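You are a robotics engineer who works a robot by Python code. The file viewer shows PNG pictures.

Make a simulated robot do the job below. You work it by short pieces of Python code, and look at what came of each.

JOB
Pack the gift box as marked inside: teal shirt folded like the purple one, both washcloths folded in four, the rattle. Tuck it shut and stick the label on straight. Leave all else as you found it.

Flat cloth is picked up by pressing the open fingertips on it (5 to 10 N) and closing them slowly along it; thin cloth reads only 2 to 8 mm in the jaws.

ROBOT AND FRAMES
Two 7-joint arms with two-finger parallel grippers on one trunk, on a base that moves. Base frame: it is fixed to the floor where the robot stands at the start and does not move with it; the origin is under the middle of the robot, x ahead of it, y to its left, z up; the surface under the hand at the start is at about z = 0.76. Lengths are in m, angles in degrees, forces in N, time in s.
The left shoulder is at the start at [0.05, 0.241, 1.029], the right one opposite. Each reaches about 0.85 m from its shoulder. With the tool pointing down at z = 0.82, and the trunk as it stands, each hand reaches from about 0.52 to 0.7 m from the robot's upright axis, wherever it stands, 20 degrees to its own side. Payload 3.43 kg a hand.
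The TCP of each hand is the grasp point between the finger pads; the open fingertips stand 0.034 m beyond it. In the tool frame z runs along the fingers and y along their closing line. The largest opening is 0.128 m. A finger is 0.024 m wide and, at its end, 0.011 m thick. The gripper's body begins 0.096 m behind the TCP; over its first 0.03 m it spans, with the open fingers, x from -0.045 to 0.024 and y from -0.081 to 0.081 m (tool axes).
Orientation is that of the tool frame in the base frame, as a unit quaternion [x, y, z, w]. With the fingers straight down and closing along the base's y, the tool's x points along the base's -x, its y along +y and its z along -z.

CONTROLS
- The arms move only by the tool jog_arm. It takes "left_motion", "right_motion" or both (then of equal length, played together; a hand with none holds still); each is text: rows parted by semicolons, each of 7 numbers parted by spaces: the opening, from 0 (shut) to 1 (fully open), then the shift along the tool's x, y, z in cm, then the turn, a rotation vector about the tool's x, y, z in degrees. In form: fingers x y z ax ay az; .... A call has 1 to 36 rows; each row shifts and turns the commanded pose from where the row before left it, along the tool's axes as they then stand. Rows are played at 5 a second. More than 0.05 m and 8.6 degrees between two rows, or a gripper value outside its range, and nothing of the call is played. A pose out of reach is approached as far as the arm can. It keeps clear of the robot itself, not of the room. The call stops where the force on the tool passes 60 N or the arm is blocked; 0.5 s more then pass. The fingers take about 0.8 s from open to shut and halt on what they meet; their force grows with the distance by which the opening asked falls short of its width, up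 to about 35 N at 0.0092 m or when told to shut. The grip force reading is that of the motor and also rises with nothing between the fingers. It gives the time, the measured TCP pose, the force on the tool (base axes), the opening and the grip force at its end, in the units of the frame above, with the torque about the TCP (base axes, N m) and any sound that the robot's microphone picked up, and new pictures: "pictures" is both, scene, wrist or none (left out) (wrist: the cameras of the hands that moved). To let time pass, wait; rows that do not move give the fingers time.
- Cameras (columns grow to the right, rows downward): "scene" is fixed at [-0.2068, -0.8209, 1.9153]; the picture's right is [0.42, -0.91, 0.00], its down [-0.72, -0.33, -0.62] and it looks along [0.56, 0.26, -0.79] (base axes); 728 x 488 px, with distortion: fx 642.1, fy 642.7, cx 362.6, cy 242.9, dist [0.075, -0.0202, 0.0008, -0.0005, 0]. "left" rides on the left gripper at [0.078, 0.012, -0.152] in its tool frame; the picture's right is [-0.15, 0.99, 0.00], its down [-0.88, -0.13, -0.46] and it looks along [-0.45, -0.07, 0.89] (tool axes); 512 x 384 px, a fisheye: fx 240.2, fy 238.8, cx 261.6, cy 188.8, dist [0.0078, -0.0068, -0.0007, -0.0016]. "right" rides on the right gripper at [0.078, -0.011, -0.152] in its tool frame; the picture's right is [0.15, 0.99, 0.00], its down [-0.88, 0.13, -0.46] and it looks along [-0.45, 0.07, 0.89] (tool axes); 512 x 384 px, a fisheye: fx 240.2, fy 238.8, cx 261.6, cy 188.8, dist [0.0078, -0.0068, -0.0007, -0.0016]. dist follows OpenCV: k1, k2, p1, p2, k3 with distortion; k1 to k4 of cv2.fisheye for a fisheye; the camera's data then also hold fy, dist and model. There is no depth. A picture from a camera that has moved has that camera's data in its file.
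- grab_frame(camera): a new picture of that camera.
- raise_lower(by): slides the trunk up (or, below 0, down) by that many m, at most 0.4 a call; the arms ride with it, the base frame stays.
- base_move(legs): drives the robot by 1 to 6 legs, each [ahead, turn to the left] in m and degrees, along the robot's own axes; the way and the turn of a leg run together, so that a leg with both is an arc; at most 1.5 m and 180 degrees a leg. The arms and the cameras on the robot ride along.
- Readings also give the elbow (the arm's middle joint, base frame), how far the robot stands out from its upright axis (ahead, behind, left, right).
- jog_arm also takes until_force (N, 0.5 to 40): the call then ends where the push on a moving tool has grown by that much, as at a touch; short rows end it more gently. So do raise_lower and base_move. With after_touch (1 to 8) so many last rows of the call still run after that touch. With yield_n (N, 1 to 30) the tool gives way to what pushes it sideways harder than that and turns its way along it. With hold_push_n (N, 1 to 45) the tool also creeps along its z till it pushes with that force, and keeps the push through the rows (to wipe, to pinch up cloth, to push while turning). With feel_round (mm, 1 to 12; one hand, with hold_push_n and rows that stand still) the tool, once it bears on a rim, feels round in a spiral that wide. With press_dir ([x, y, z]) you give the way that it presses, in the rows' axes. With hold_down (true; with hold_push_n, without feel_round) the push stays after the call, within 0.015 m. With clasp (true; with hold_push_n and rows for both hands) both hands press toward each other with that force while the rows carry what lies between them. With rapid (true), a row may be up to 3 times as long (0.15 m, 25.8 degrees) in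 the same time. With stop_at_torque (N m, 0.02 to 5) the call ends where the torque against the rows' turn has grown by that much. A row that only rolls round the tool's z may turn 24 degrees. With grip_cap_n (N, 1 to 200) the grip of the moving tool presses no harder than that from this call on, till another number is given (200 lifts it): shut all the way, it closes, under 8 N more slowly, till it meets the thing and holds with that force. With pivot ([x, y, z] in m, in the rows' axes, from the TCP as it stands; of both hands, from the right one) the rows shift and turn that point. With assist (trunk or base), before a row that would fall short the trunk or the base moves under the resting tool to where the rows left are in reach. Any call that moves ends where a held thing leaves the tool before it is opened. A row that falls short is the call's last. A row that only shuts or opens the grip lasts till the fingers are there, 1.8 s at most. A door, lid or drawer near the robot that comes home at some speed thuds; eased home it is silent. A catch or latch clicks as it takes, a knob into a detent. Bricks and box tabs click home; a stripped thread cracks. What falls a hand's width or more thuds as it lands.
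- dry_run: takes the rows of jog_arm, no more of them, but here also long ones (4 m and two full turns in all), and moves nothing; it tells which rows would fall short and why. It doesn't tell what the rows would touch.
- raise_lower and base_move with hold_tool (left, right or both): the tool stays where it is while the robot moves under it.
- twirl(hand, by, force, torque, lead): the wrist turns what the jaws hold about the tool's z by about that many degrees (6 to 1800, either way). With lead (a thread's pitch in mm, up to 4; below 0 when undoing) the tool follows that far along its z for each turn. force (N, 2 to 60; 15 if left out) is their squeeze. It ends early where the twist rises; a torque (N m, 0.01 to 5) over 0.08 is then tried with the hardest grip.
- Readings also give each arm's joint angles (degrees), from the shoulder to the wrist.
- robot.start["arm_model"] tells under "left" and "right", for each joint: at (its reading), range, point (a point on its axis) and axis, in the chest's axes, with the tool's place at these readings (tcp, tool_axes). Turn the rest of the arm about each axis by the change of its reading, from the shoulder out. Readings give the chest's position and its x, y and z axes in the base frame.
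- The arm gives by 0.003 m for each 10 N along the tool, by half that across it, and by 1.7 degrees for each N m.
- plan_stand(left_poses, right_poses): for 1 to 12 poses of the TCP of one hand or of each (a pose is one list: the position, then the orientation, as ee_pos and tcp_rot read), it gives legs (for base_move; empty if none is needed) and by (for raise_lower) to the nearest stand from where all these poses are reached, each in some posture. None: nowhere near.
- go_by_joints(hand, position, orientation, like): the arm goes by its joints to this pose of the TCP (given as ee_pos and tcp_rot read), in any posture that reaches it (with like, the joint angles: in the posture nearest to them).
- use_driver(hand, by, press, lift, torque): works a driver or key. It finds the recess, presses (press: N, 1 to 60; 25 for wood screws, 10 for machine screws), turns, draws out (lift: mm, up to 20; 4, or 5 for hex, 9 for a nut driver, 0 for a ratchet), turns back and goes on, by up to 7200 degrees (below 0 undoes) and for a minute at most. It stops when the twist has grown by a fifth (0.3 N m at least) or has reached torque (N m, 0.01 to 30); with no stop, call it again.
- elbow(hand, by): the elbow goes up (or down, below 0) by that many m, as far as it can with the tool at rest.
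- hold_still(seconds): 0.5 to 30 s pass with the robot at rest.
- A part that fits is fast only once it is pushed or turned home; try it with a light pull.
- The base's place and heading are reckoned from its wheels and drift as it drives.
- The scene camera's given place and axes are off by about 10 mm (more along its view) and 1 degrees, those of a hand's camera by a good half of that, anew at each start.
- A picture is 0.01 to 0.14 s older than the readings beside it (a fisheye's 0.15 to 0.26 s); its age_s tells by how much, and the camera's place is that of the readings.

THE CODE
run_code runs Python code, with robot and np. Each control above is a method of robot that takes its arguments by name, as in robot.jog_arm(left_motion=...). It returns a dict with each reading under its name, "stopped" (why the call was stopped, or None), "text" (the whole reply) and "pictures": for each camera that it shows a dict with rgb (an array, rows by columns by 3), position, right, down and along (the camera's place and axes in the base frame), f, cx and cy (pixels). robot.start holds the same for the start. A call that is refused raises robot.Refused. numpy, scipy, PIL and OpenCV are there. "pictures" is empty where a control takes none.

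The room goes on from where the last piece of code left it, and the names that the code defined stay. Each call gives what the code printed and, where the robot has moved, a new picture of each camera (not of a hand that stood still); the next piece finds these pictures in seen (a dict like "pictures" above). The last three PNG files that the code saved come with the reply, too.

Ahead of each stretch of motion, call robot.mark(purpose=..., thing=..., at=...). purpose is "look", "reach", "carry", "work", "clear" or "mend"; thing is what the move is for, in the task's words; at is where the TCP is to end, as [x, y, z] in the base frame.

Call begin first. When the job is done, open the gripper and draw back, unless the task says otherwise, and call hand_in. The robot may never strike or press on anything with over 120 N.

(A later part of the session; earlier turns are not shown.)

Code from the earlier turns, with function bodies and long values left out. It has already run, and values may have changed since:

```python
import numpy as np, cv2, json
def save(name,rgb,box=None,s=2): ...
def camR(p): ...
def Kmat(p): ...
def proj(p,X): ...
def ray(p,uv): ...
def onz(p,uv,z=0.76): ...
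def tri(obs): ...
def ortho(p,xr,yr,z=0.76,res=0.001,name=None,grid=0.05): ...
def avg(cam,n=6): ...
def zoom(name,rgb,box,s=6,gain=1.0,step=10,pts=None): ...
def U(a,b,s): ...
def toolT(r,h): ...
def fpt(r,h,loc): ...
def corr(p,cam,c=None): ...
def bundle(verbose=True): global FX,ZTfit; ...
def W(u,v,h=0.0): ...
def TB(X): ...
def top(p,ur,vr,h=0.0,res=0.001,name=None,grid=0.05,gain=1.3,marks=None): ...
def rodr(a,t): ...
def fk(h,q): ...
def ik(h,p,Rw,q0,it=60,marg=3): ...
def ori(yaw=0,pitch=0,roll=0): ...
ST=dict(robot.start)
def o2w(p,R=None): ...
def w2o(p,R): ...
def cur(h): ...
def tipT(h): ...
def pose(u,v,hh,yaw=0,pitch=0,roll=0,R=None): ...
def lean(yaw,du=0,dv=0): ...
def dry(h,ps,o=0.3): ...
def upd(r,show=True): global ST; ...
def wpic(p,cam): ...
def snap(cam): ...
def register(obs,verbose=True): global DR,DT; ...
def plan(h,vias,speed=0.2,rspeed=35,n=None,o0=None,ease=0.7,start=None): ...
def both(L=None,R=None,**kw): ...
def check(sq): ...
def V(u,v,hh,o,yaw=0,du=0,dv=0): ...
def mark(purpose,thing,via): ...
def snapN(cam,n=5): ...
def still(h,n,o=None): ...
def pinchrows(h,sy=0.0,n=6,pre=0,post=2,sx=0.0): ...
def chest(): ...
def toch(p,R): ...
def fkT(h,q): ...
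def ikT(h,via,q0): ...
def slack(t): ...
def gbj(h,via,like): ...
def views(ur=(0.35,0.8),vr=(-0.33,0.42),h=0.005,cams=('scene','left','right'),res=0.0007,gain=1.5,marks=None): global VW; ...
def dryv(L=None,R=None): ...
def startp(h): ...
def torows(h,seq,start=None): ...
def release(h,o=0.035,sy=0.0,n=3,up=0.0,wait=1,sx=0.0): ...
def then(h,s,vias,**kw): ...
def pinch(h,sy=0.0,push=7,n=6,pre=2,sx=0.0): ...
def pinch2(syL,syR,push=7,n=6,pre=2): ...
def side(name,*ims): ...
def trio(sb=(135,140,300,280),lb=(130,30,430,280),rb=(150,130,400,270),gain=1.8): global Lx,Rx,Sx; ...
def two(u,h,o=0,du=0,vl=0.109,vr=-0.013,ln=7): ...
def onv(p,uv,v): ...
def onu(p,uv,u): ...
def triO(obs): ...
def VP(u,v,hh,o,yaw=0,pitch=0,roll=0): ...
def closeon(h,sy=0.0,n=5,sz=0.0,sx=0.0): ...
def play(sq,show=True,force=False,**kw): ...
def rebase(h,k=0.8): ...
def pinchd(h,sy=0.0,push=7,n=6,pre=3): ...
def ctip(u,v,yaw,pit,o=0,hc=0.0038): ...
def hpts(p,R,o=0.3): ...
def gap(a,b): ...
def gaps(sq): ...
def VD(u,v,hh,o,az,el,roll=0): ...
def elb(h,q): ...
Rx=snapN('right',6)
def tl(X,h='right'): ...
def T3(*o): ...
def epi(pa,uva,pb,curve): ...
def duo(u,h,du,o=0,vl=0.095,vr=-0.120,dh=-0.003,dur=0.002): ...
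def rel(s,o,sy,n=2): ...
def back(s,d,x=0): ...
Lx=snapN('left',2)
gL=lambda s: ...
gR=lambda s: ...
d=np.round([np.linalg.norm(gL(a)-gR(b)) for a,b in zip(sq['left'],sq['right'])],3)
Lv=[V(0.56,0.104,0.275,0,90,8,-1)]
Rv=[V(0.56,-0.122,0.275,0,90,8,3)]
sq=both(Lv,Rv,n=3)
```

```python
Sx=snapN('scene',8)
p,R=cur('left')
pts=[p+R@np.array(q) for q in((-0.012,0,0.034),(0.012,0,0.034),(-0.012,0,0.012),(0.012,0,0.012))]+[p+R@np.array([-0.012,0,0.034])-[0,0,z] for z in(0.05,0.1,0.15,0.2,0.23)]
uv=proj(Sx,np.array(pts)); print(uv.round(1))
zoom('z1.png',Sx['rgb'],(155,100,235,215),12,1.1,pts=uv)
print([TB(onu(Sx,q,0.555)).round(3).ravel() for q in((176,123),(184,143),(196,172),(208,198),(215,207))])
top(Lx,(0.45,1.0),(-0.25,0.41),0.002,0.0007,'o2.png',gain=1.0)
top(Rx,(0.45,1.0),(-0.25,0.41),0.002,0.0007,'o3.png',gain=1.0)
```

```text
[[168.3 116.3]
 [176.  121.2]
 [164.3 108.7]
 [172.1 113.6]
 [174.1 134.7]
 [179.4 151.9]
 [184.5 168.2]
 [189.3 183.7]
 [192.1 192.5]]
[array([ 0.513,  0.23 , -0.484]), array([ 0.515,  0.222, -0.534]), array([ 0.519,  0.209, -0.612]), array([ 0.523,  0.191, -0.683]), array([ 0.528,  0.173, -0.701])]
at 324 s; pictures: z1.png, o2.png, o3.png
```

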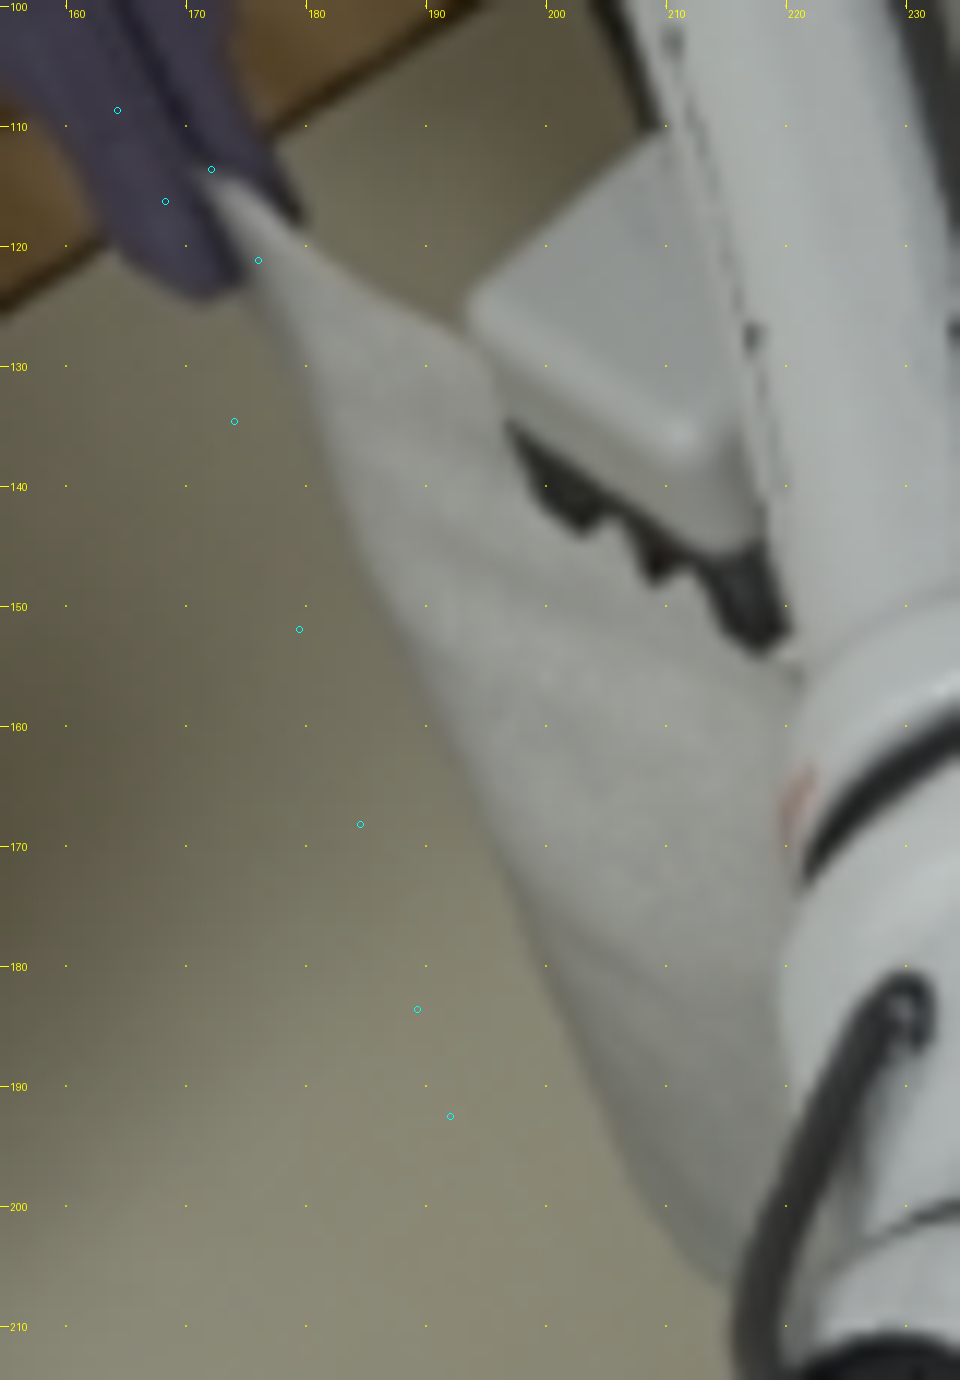

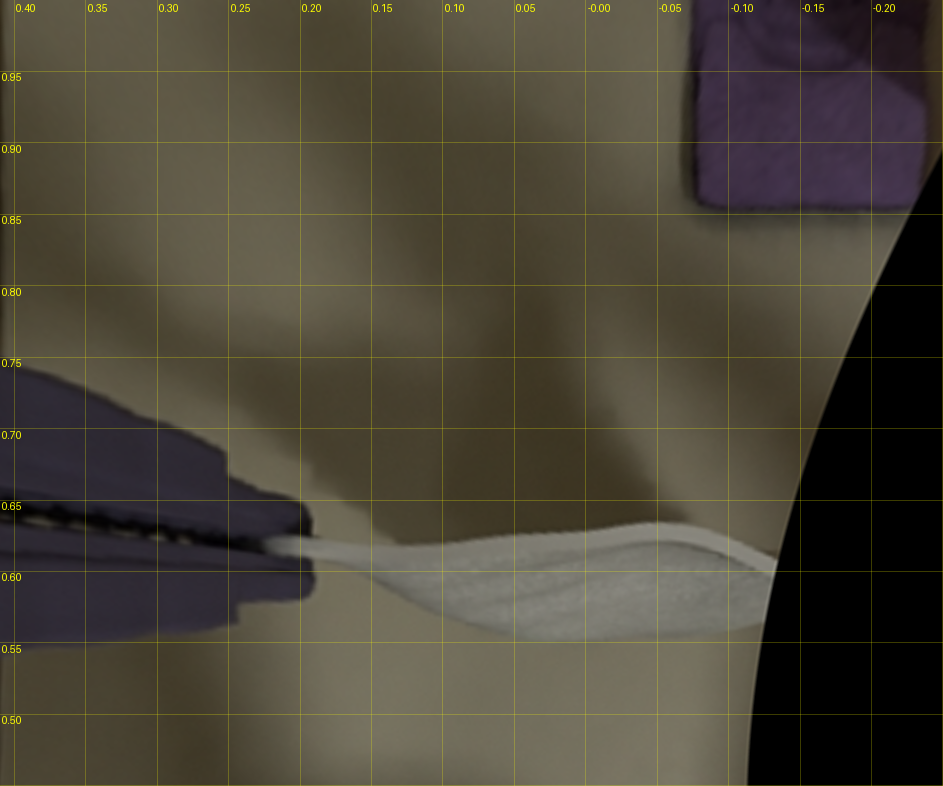

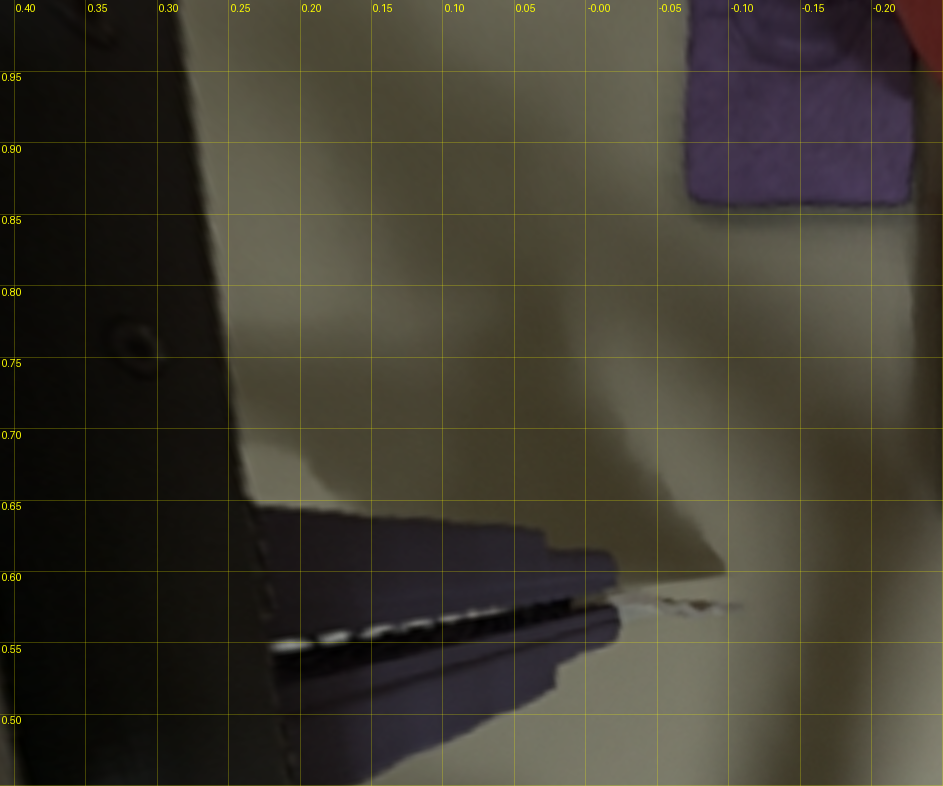

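```python
def duo(u,h,du,dv0=0,o=0,vl=0.104,vr=-0.123,dh=0.0,dur=0): return V(u,vl+dv0,h,o,90,du,-1),V(u+dur,vr+dv0,h+dh,o,90,du,3)
P=[duo(0.572,0.243,7,0.006),duo(0.615,0.20,5,0.002),duo(0.675,0.148,5,-0.004),duo(0.73,0.104,7,-0.005),duo(0.748,0.08,9,-0.005)]
sq=both([a for a,b in P],[b for a,b in P],speed=0.09,rspeed=30,ease=1.0); print(gaps(sq),len(sq['left']),check(sq))
mark('work','white washcloth, first fold',P[-1][0])
r=play(sq)
views((0.48,0.85),(-0.22,0.2),0.004,res=0.0005,gain=1.1)
```

```text
0.084 18 every row is in reach
t 328.1 stopped None {}
   left tip [0.749  0.0998 0.0783] open 0.0026 F [-0.3 -0.5  0. ] err mm [ 1.2  0.8 -1.7] deg 0.28 rows 18 q [102.0, 10.0, -99.0, 53.0, -81.0, 84.0, -48.0]
   right tip [ 0.747  -0.1276  0.0806] open 0.0036 F [ 1.  -0.   0.7] err mm [-1.   0.3  0.6] deg 0.26 rows 18 q [110.0, 18.0, -115.0, 60.0, 113.0, -76.0, -54.0]
at 328 s; pictures: scene, right, left, o1.png, o2.png, o3.png
```

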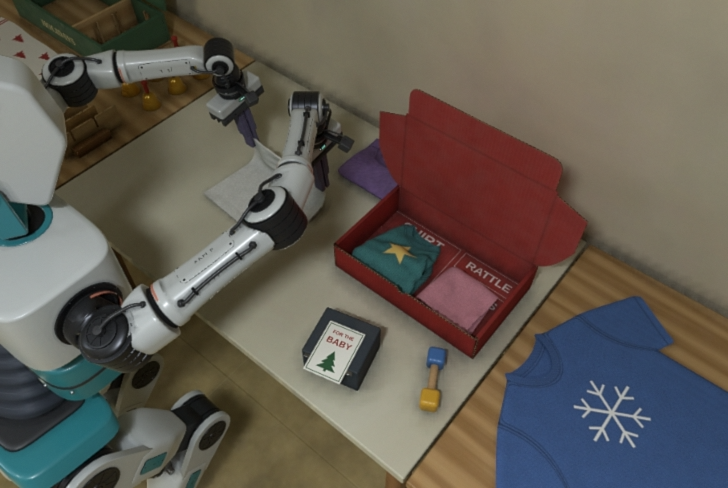

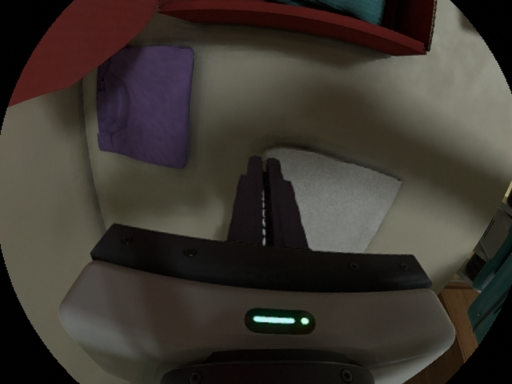

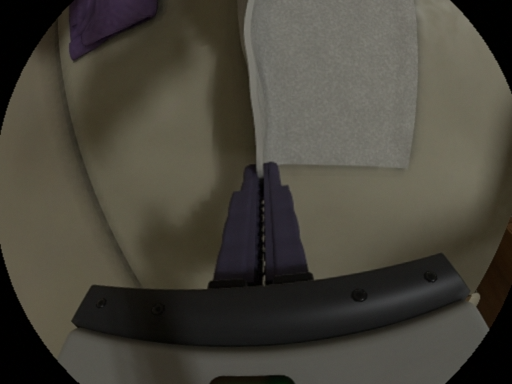

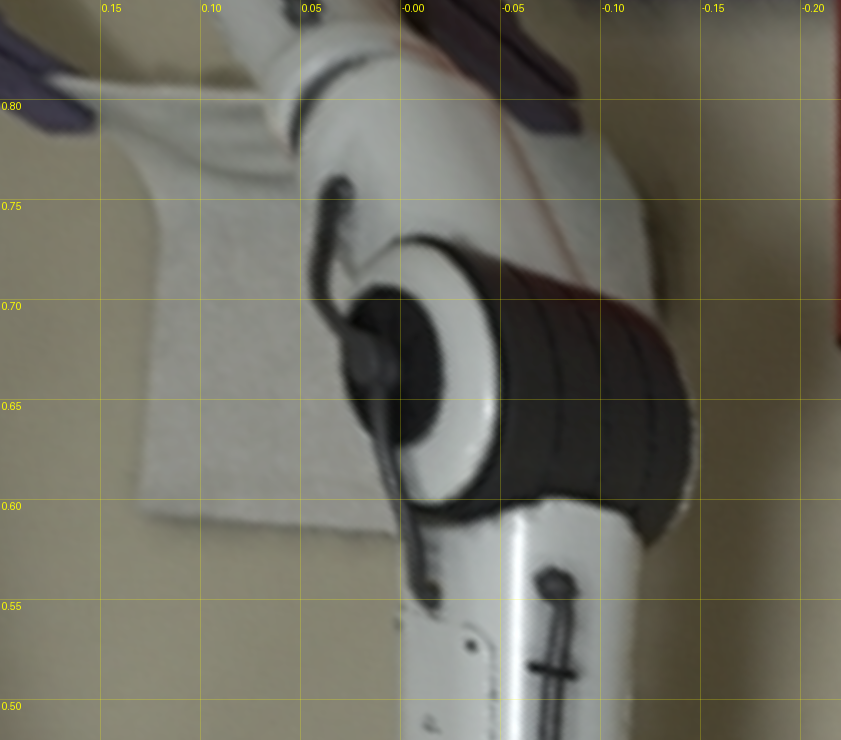

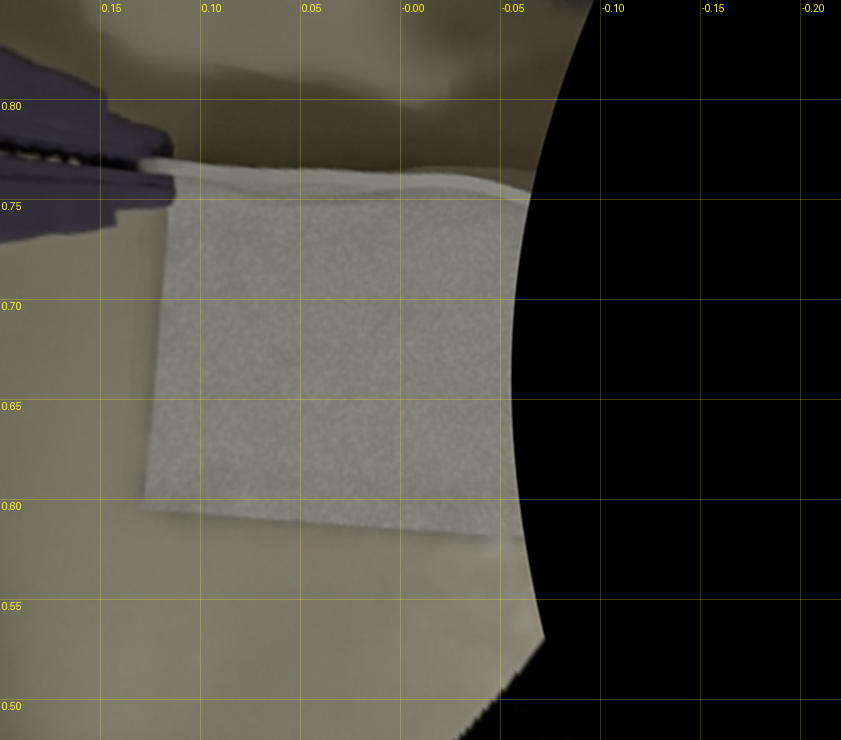

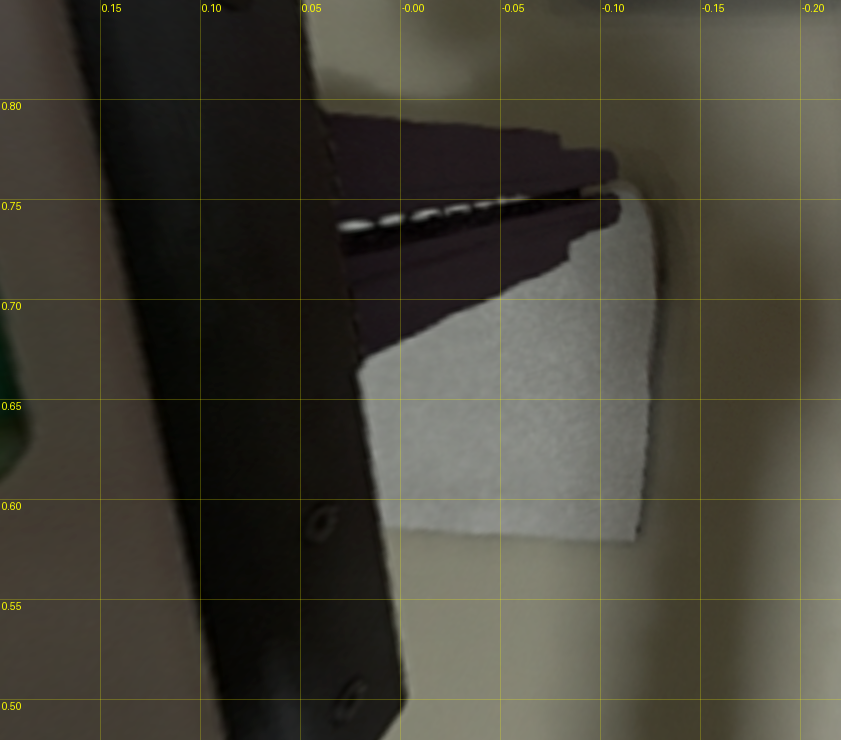

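```python
def duo2(t,h,du,o=0):
    "t: distance beyond the final tip place, along the sheet"
    return V(0.619+t,0.115-0.07*t,h,o,87,du,-2),V(0.603+t*1.07,-0.110-0.09*t,h,o,87,du,3)
P=[duo2(0.11,0.084,15),duo2(0.068,0.073,27),duo2(0.025,0.043,38),duo2(0.004,0.025,43)]
sq=both([a for a,b in P],[b for a,b in P],speed=0.08,rspeed=25,ease=1.0); print(gaps(sq),len(sq['left']),check(sq))
mark('work','white washcloth, first fold',P[-1][0])
r=play(sq)
views((0.48,0.78),(-0.22,0.2),0.006,res=0.0005,gain=1.1)
```

```text
0.088 14 every row is in reach
t 331.7 stopped None {}
   left tip [0.6222 0.1139 0.0243] open 0.0026 F [-0.2 -0.1  0.7] err mm [-0.8 -0.8 -0.7] deg 0.15 rows 14 q [104.0, 32.0, -114.0, 128.0, -135.0, 77.0, 14.0]
   right tip [ 0.6085 -0.1112  0.0256] open 0.0036 F [-0.2  0.9  0.2] err mm [ 1.3 -0.9  0.7] deg 0.25 rows 14 q [117.0, 32.0, -128.0, 133.0, 44.0, -66.0, 28.0]
at 332 s; pictures: scene, right, left, o1.png, o2.png, o3.png
```

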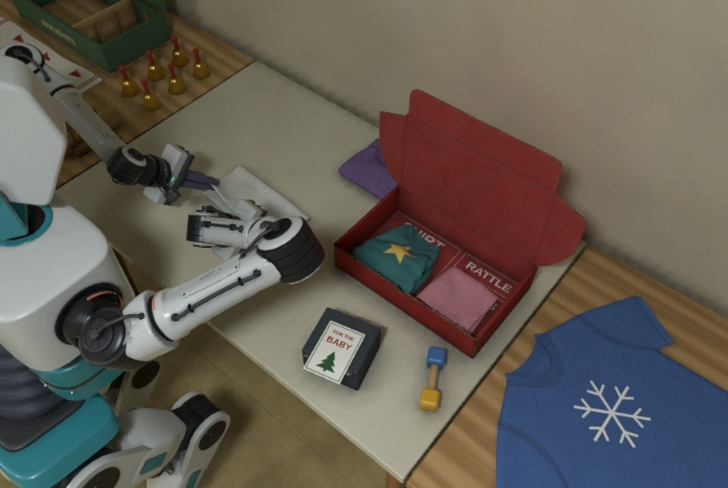

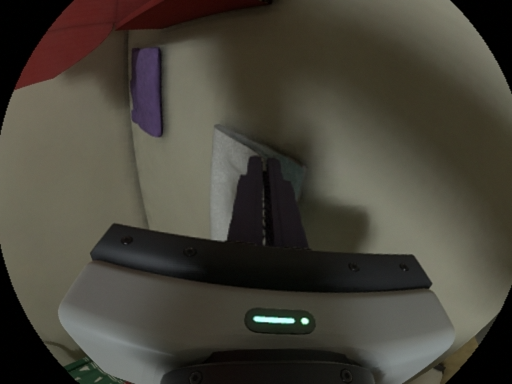

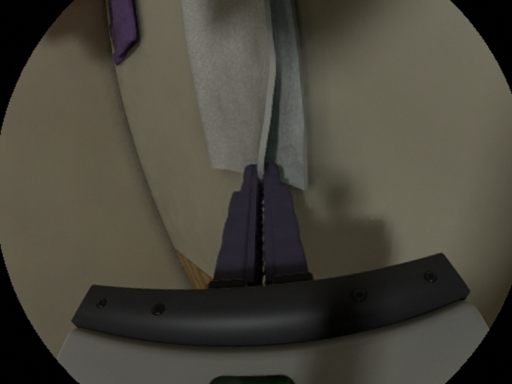

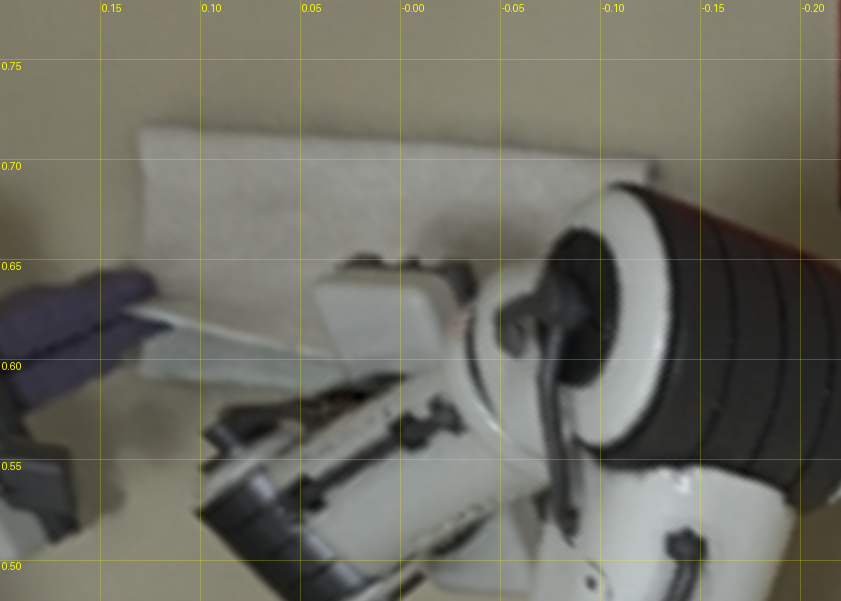

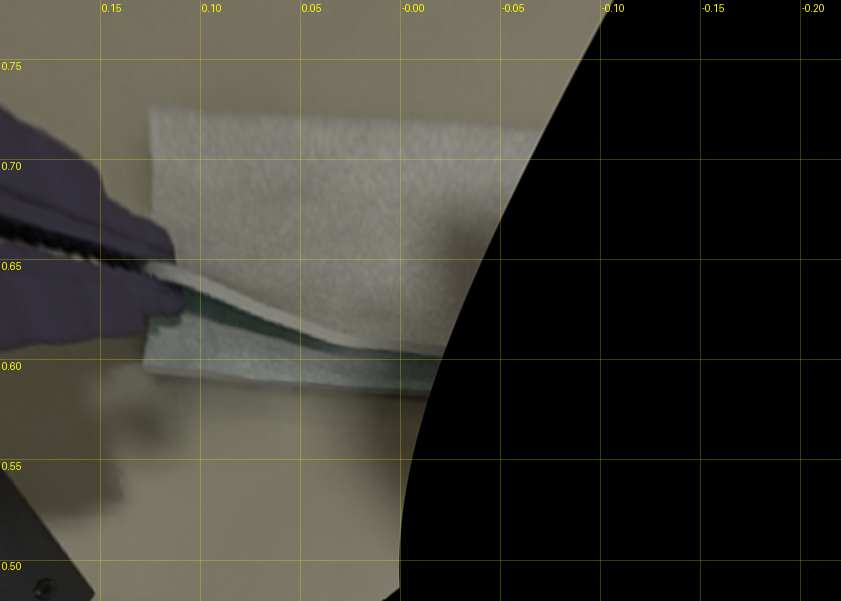

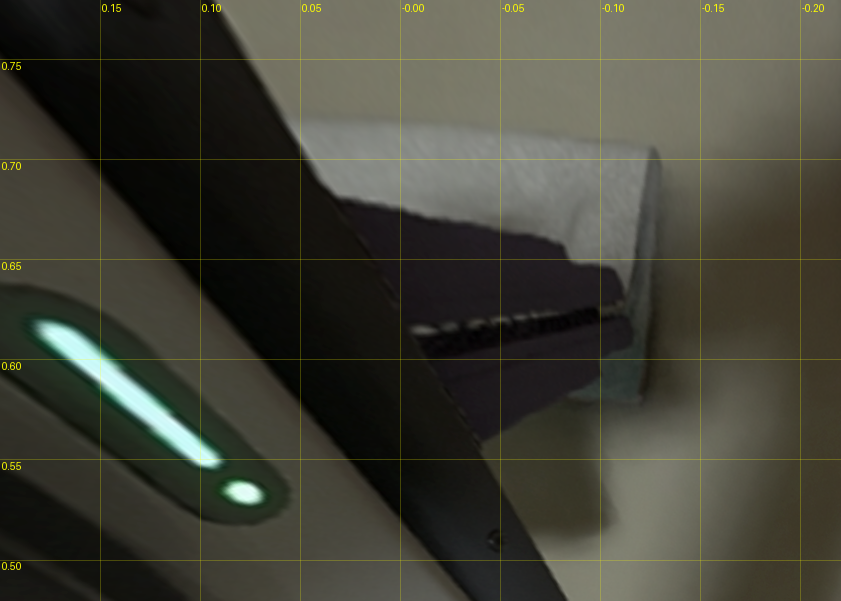

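```python
a,b=V(0.620,0.116,0.019,0,87,44,-2),V(0.605,-0.111,0.019,0,87,44,3)
sq=both([a],[b],n=2)
sL=rel(sq['left'],0.02,-0.008); sR=rel(sq['right'],0.02,-0.008)
Lv=[back(sL,0.035),V(0.59,0.165,0.085,0.03,88,28,-5),V(0.63,0.22,0.12,0.03,88,14,-3)]
Rv=[back(sR,0.035,0.006),V(0.585,-0.085,0.085,0.04,58,26,4),V(0.64,0.0,0.06,0.06,-2,3,0)]
n=19
sL=then('left',sL,Lv,n=n,speed=0.1); sR=then('right',sR,Rv,n=n,speed=0.1)
sq={'left':sL,'right':sR}; print(gaps(sq),check(sq))
mark('clear','white washcloth',Rv[-1])
r=play(sq)
views((0.5,0.8),(-0.2,0.2),0.008,res=0.0005,cams=('right','left'),gain=1.1)
```

```text
0.056 every row is in reach
t 337.5 stopped None {}
   left tip [0.6311 0.2195 0.1208] open 0.029 F [ 0.8 -0.5 -0.2] err mm [ 0.9 -0.3  0.8] deg 0.46 rows 25 q [116.0, 47.0, -103.0, 103.0, -81.0, 82.0, -37.0]
   right tip [0.6396 0.0012 0.0584] open 0.0601 F [ 0.3 -1.5 -0.4] err mm [-0.2  1.2 -1.6] deg 0.38 rows 25 q [108.0, 8.0, -107.0, 72.0, 109.0, -81.0, 63.0]
at 338 s; pictures: scene, right, left, o1.png, o2.png
```

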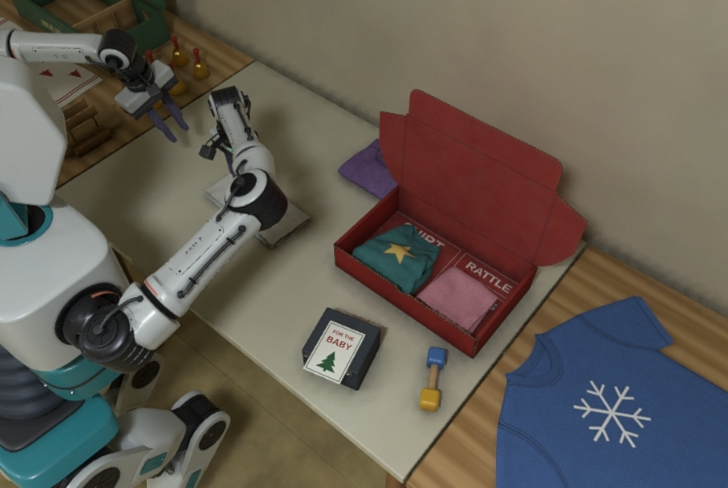

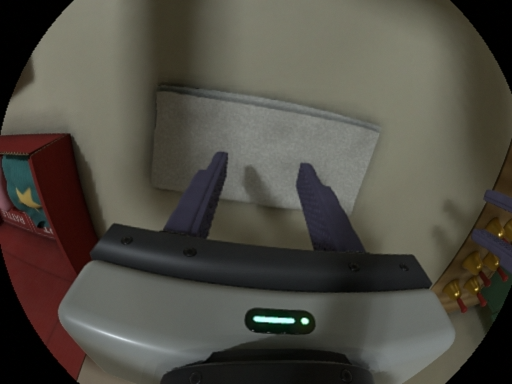

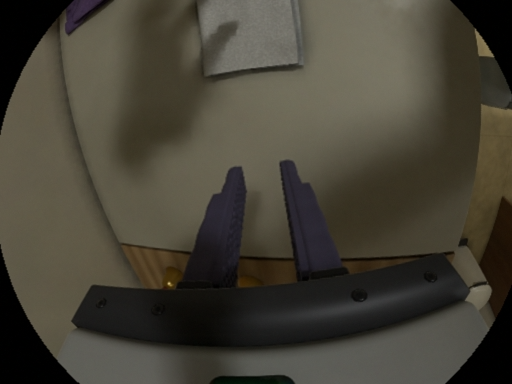

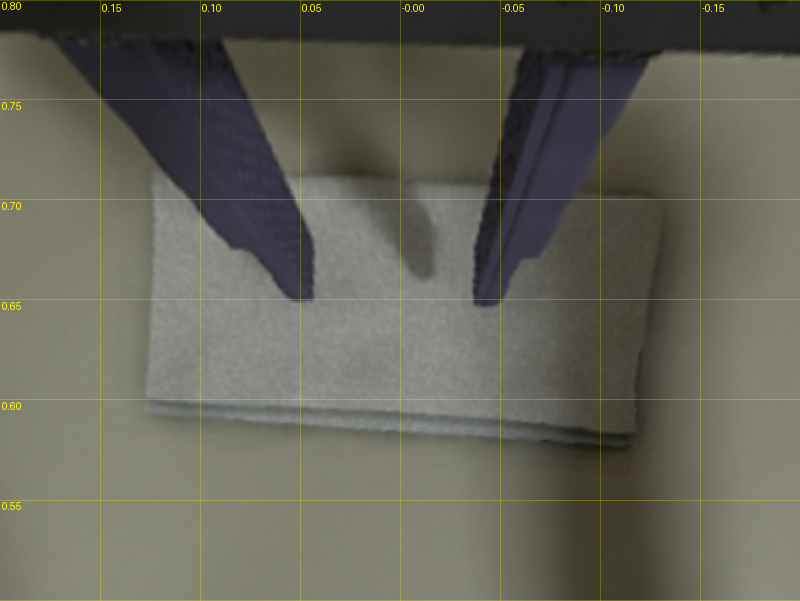

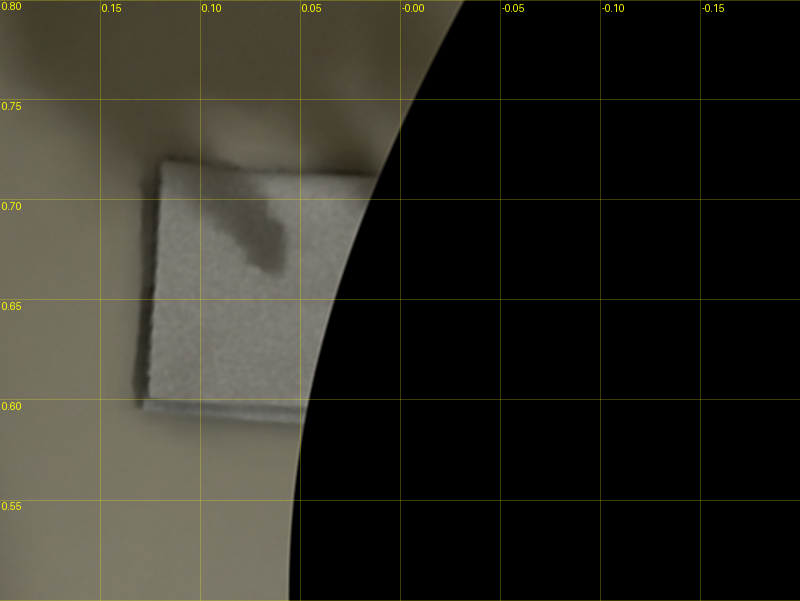

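```python
b=V(0.650,0.0003,0.0135,0.06,-3.5,0,0)
sq=both(None,[V(0.648,0.0003,0.035,0.06,-3.3,0.5,0),b],speed=0.08)
mark('reach','white washcloth, middle of the strip',b)
r=play(sq)
r=pinch('right',0.0,push=8,n=9,pre=3)
views((0.5,0.8),(-0.2,0.2),0.008,res=0.0005,cams=('right','left'),gain=1.1)
```

```text
t 339.0 stopped None {}
   right tip [ 0.6505 -0.0007  0.0136] open 0.0601 F [-0.2 -0.4 -0.2] err mm [ 0.3 -1.1  0.1] deg 0.37 rows 5 q [104.0, 6.0, -109.0, 67.0, 110.0, -79.0, 60.0]
pinch right stopped None tip [ 6.494e-01 -4.000e-04  9.000e-03] open 0.01 grip 34.4 F [1.1, 0.2, 7.8]
at 342 s; pictures: scene, right, o1.png, o2.png
```

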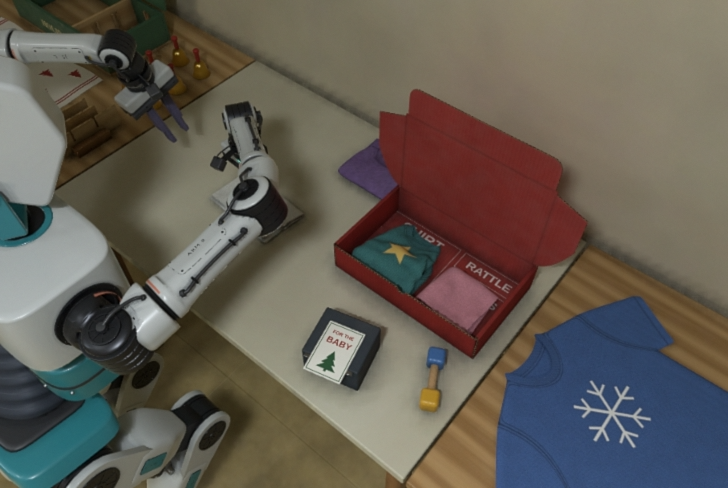

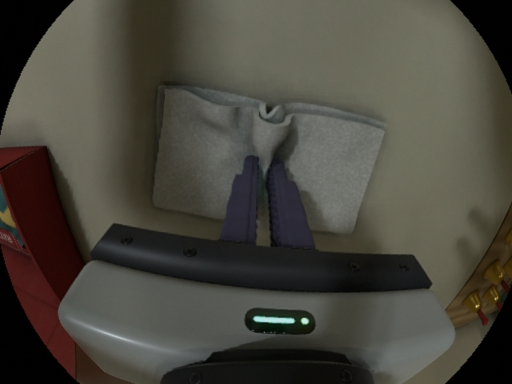

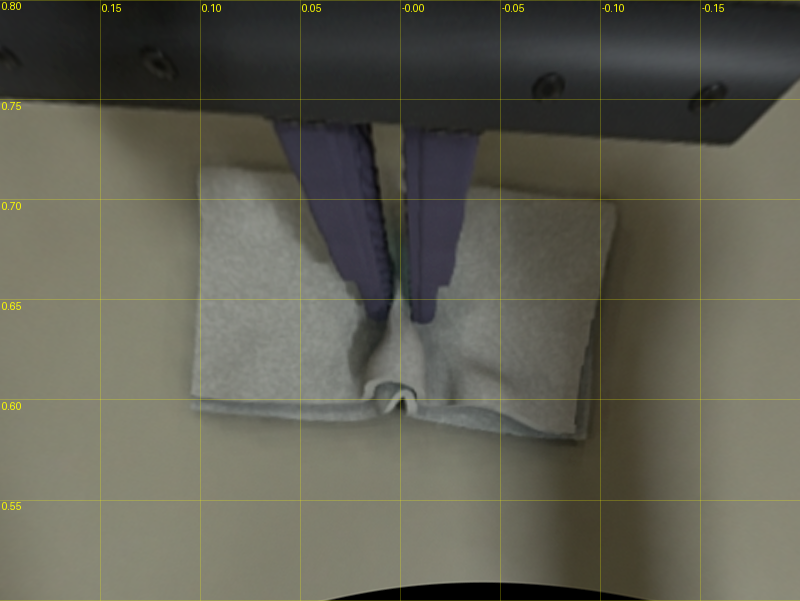

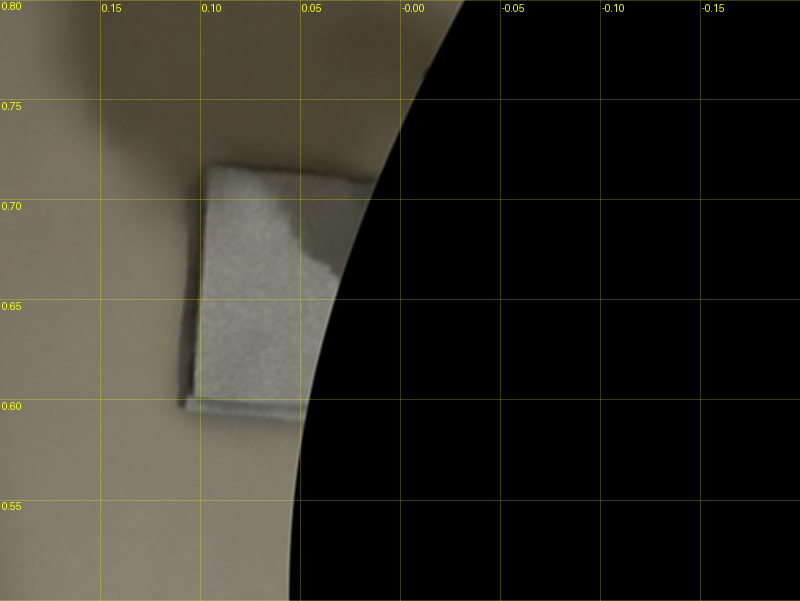

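```python
Rv=[V(0.649,-0.002,0.07,0,-3,0,0),V(0.65,-0.035,0.16,0,-2,2,-2),V(0.67,-0.26,0.225,0,0,7,-9),V(0.71,-0.47,0.215,0,0,10,-20),V(0.721,-0.545,0.195,0,0,10,-25)]
sq=both(None,Rv,speed=0.16,rspeed=25,ease=1.3); print(gaps(sq),len(sq['right']),check(sq))
mark('carry','white washcloth',Rv[-1])
r=play(sq)
trio(sb=(420,200,560,350),lb=None,rb=(200,40,400,240),gain=1.3)
```

```text
0.072 24 every row is in reach
t 347.4 stopped None {}
   right tip [ 0.7239 -0.5453  0.1947] open 0.009 F [ 0.2  0.9 -0.5] err mm [ 3.  -0.1 -0.3] deg 0.54 rows 24 q [120.0, 41.0, -118.0, 47.0, 86.0, -90.0, -1.0]
at 348 s; pictures: scene, right, z1.png, z3.png
```

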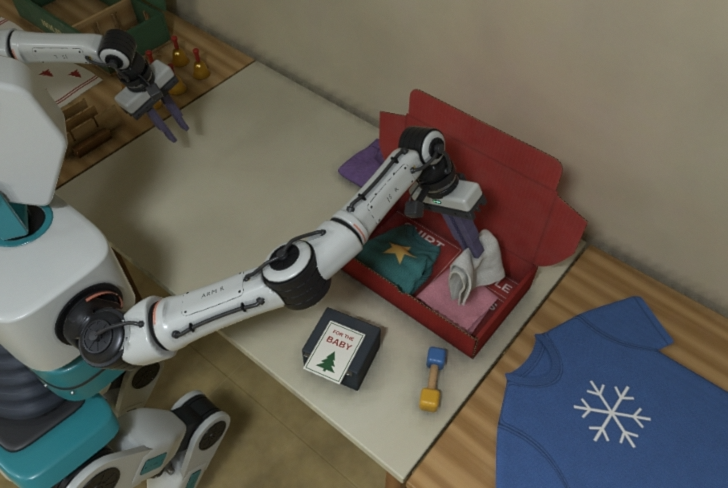

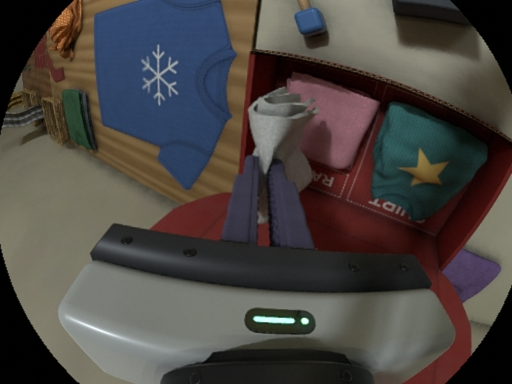

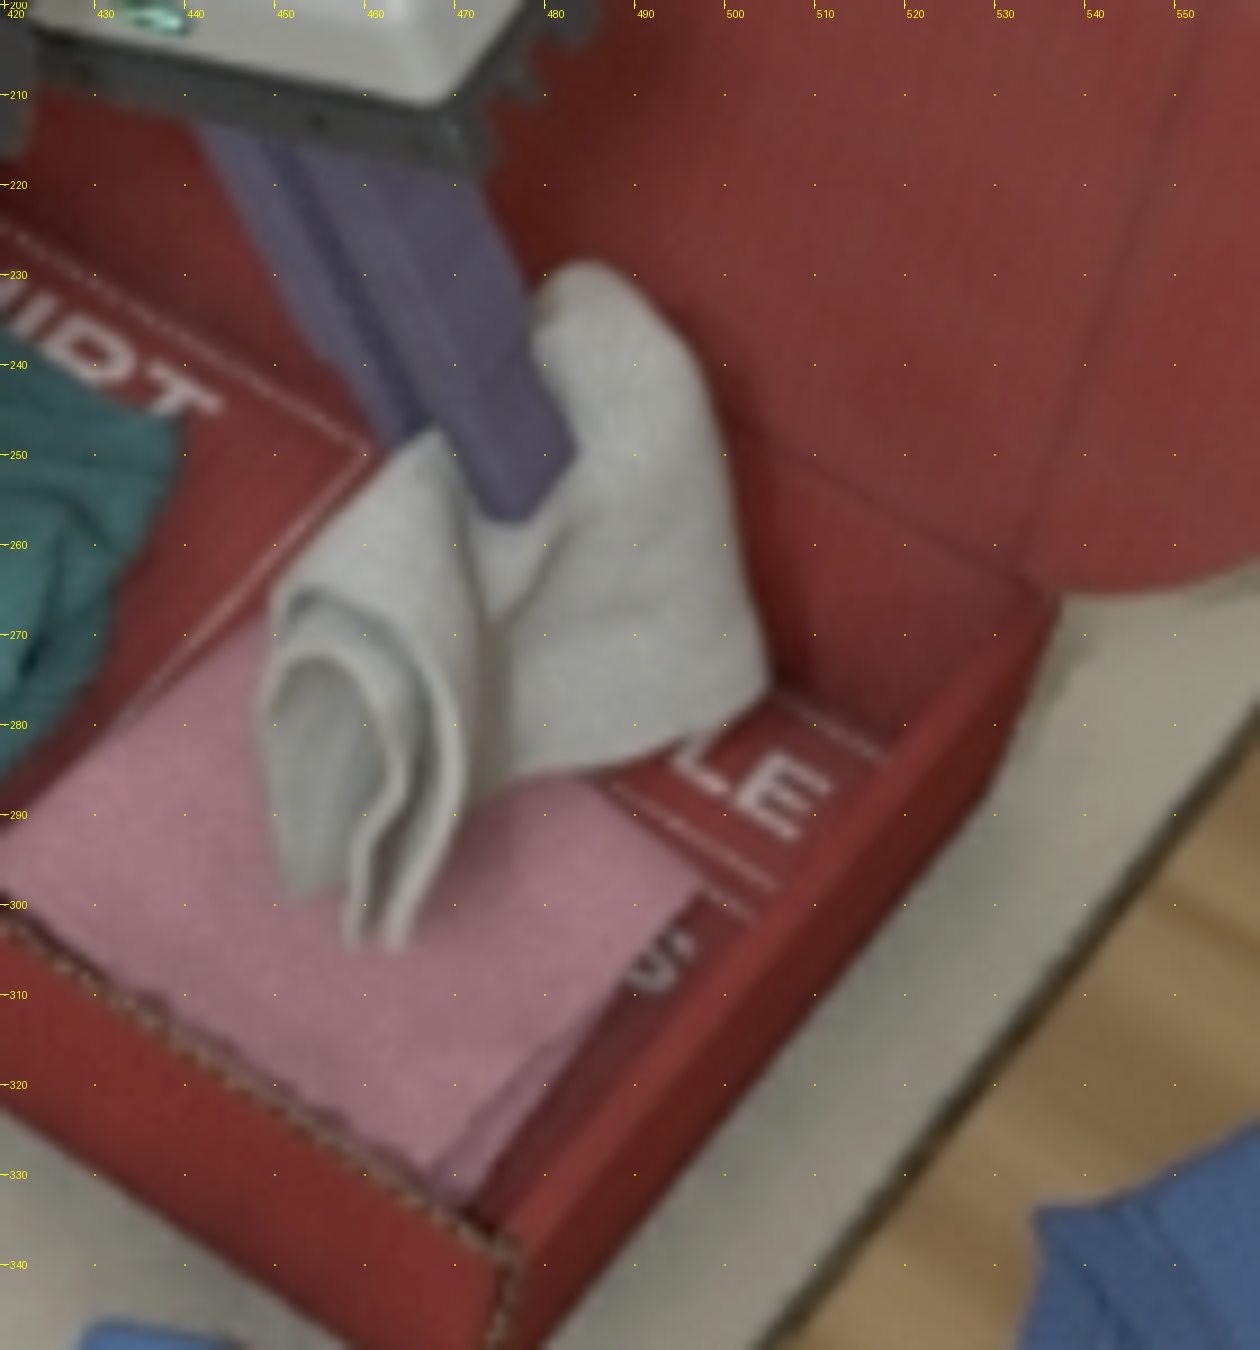

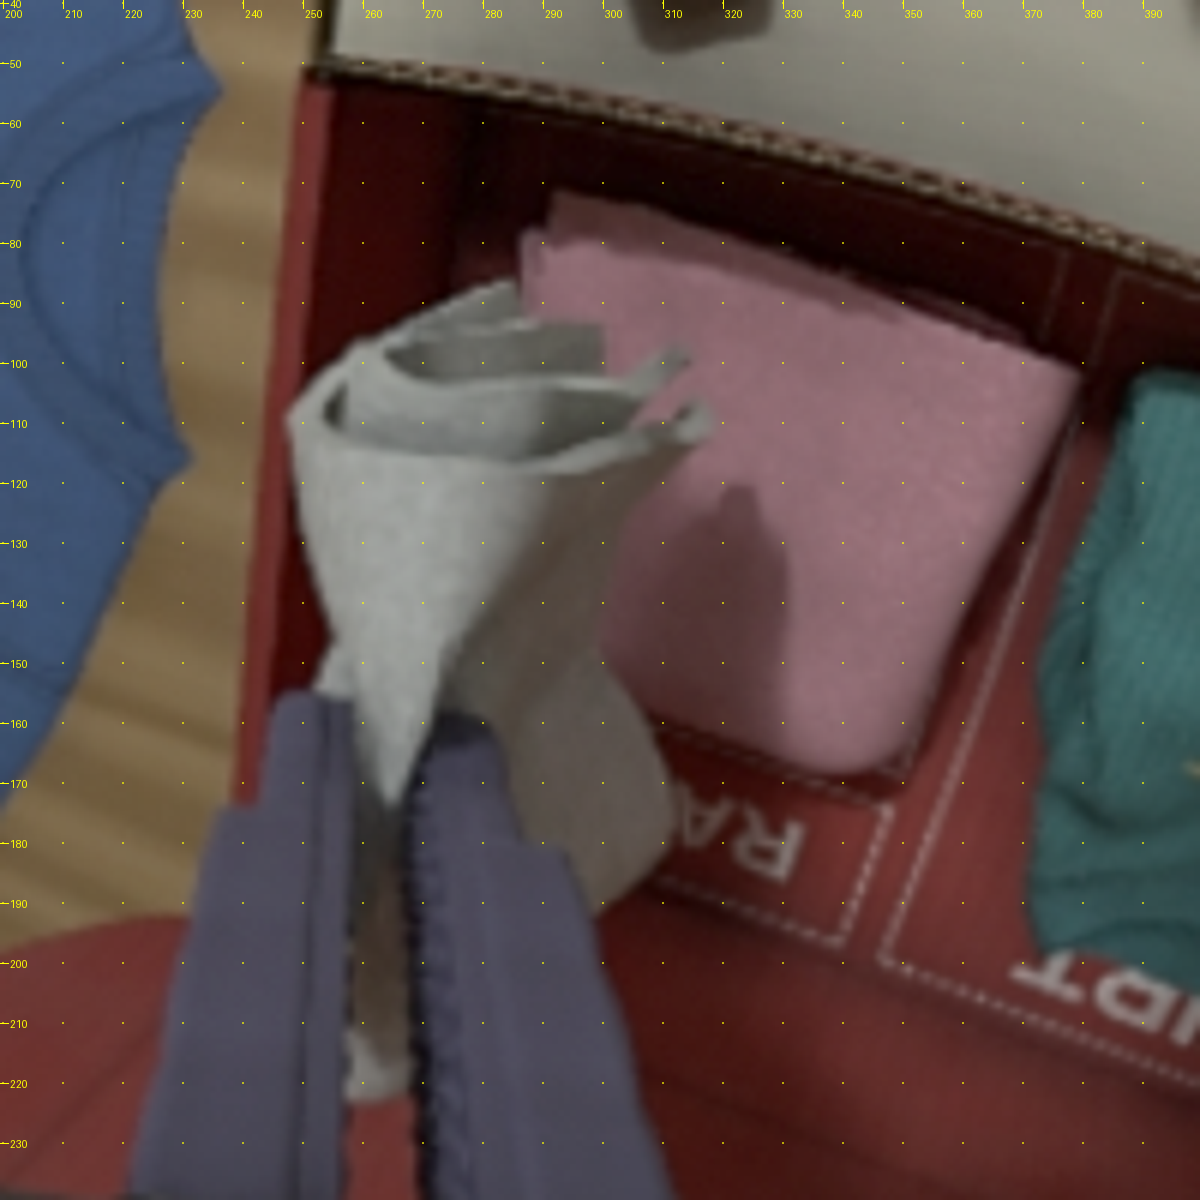

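```python
T3((Sx,(463,305)),(Rx,(285,86)));T3((Sx,(459,305)),(Rx,(300,94)));T3((Sx,(452,299)),(Rx,(313,98)));T3((Sx,(452,299)),(Rx,(317,108)))
print('pink'); T3((Sx,(466,330)),(Rx,(291,80))); T3((Sx,(415,297)),(Rx,(379,102))); T3((Sx,(470,333)),(Rx,(286,78)))
```

```text
[ 0.6666 -0.5689  0.1028] [0.2 0.3]
[ 0.6768 -0.5565  0.0787] [0.4 0.6]
[ 0.6766 -0.5389  0.0832] [0.2 0.4]
[ 0.6908 -0.5341  0.0636] [1.3 2. ]
pink
[ 0.6703 -0.5873  0.0249] [1.2 1.7]
[ 0.6667 -0.4603  0.0262] [0.8 1.2]
[ 0.6701 -0.5966  0.0228] [0.8 1.1]
at 348 s; pictures: none, as the robot has not moved
```

```python
rebase('right')
Rv=[V(0.723,-0.56,0.167,0,0,10,-26),V(0.723,-0.593,0.148,0,0,10,-29),V(0.724,-0.577,0.122,0,0,8,-32),V(0.724,-0.538,0.084,0,0,5,-39),V(0.724,-0.493,0.053,0,0,3,-47)]
sq=both(None,Rv,speed=0.08,rspeed=25,ease=1.0); print(len(sq['right']),check(sq))
mark('carry','white washcloth',Rv[-1])
r=play(sq)
trio(sb=(400,230,540,360),lb=None,rb=(140,40,380,260),gain=1.4)
top(Rx,(0.6,0.88),(-0.66,-0.4),0.04,0.0003,'o3.png',grid=0.02,gain=1.4)
```

```text
16 every row is in reach
t 351.6 stopped None {}
   right tip [ 0.7242 -0.4925  0.052 ] open 0.0086 F [-0.3  0.7 -0.3] err mm [ 0.2  0.5 -0.9] deg 0.19 rows 16 q [103.0, 32.0, -124.0, 60.0, 69.0, -90.0, 27.0]
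at 352 s; pictures: scene, right, z1.png, z3.png, o3.png
```

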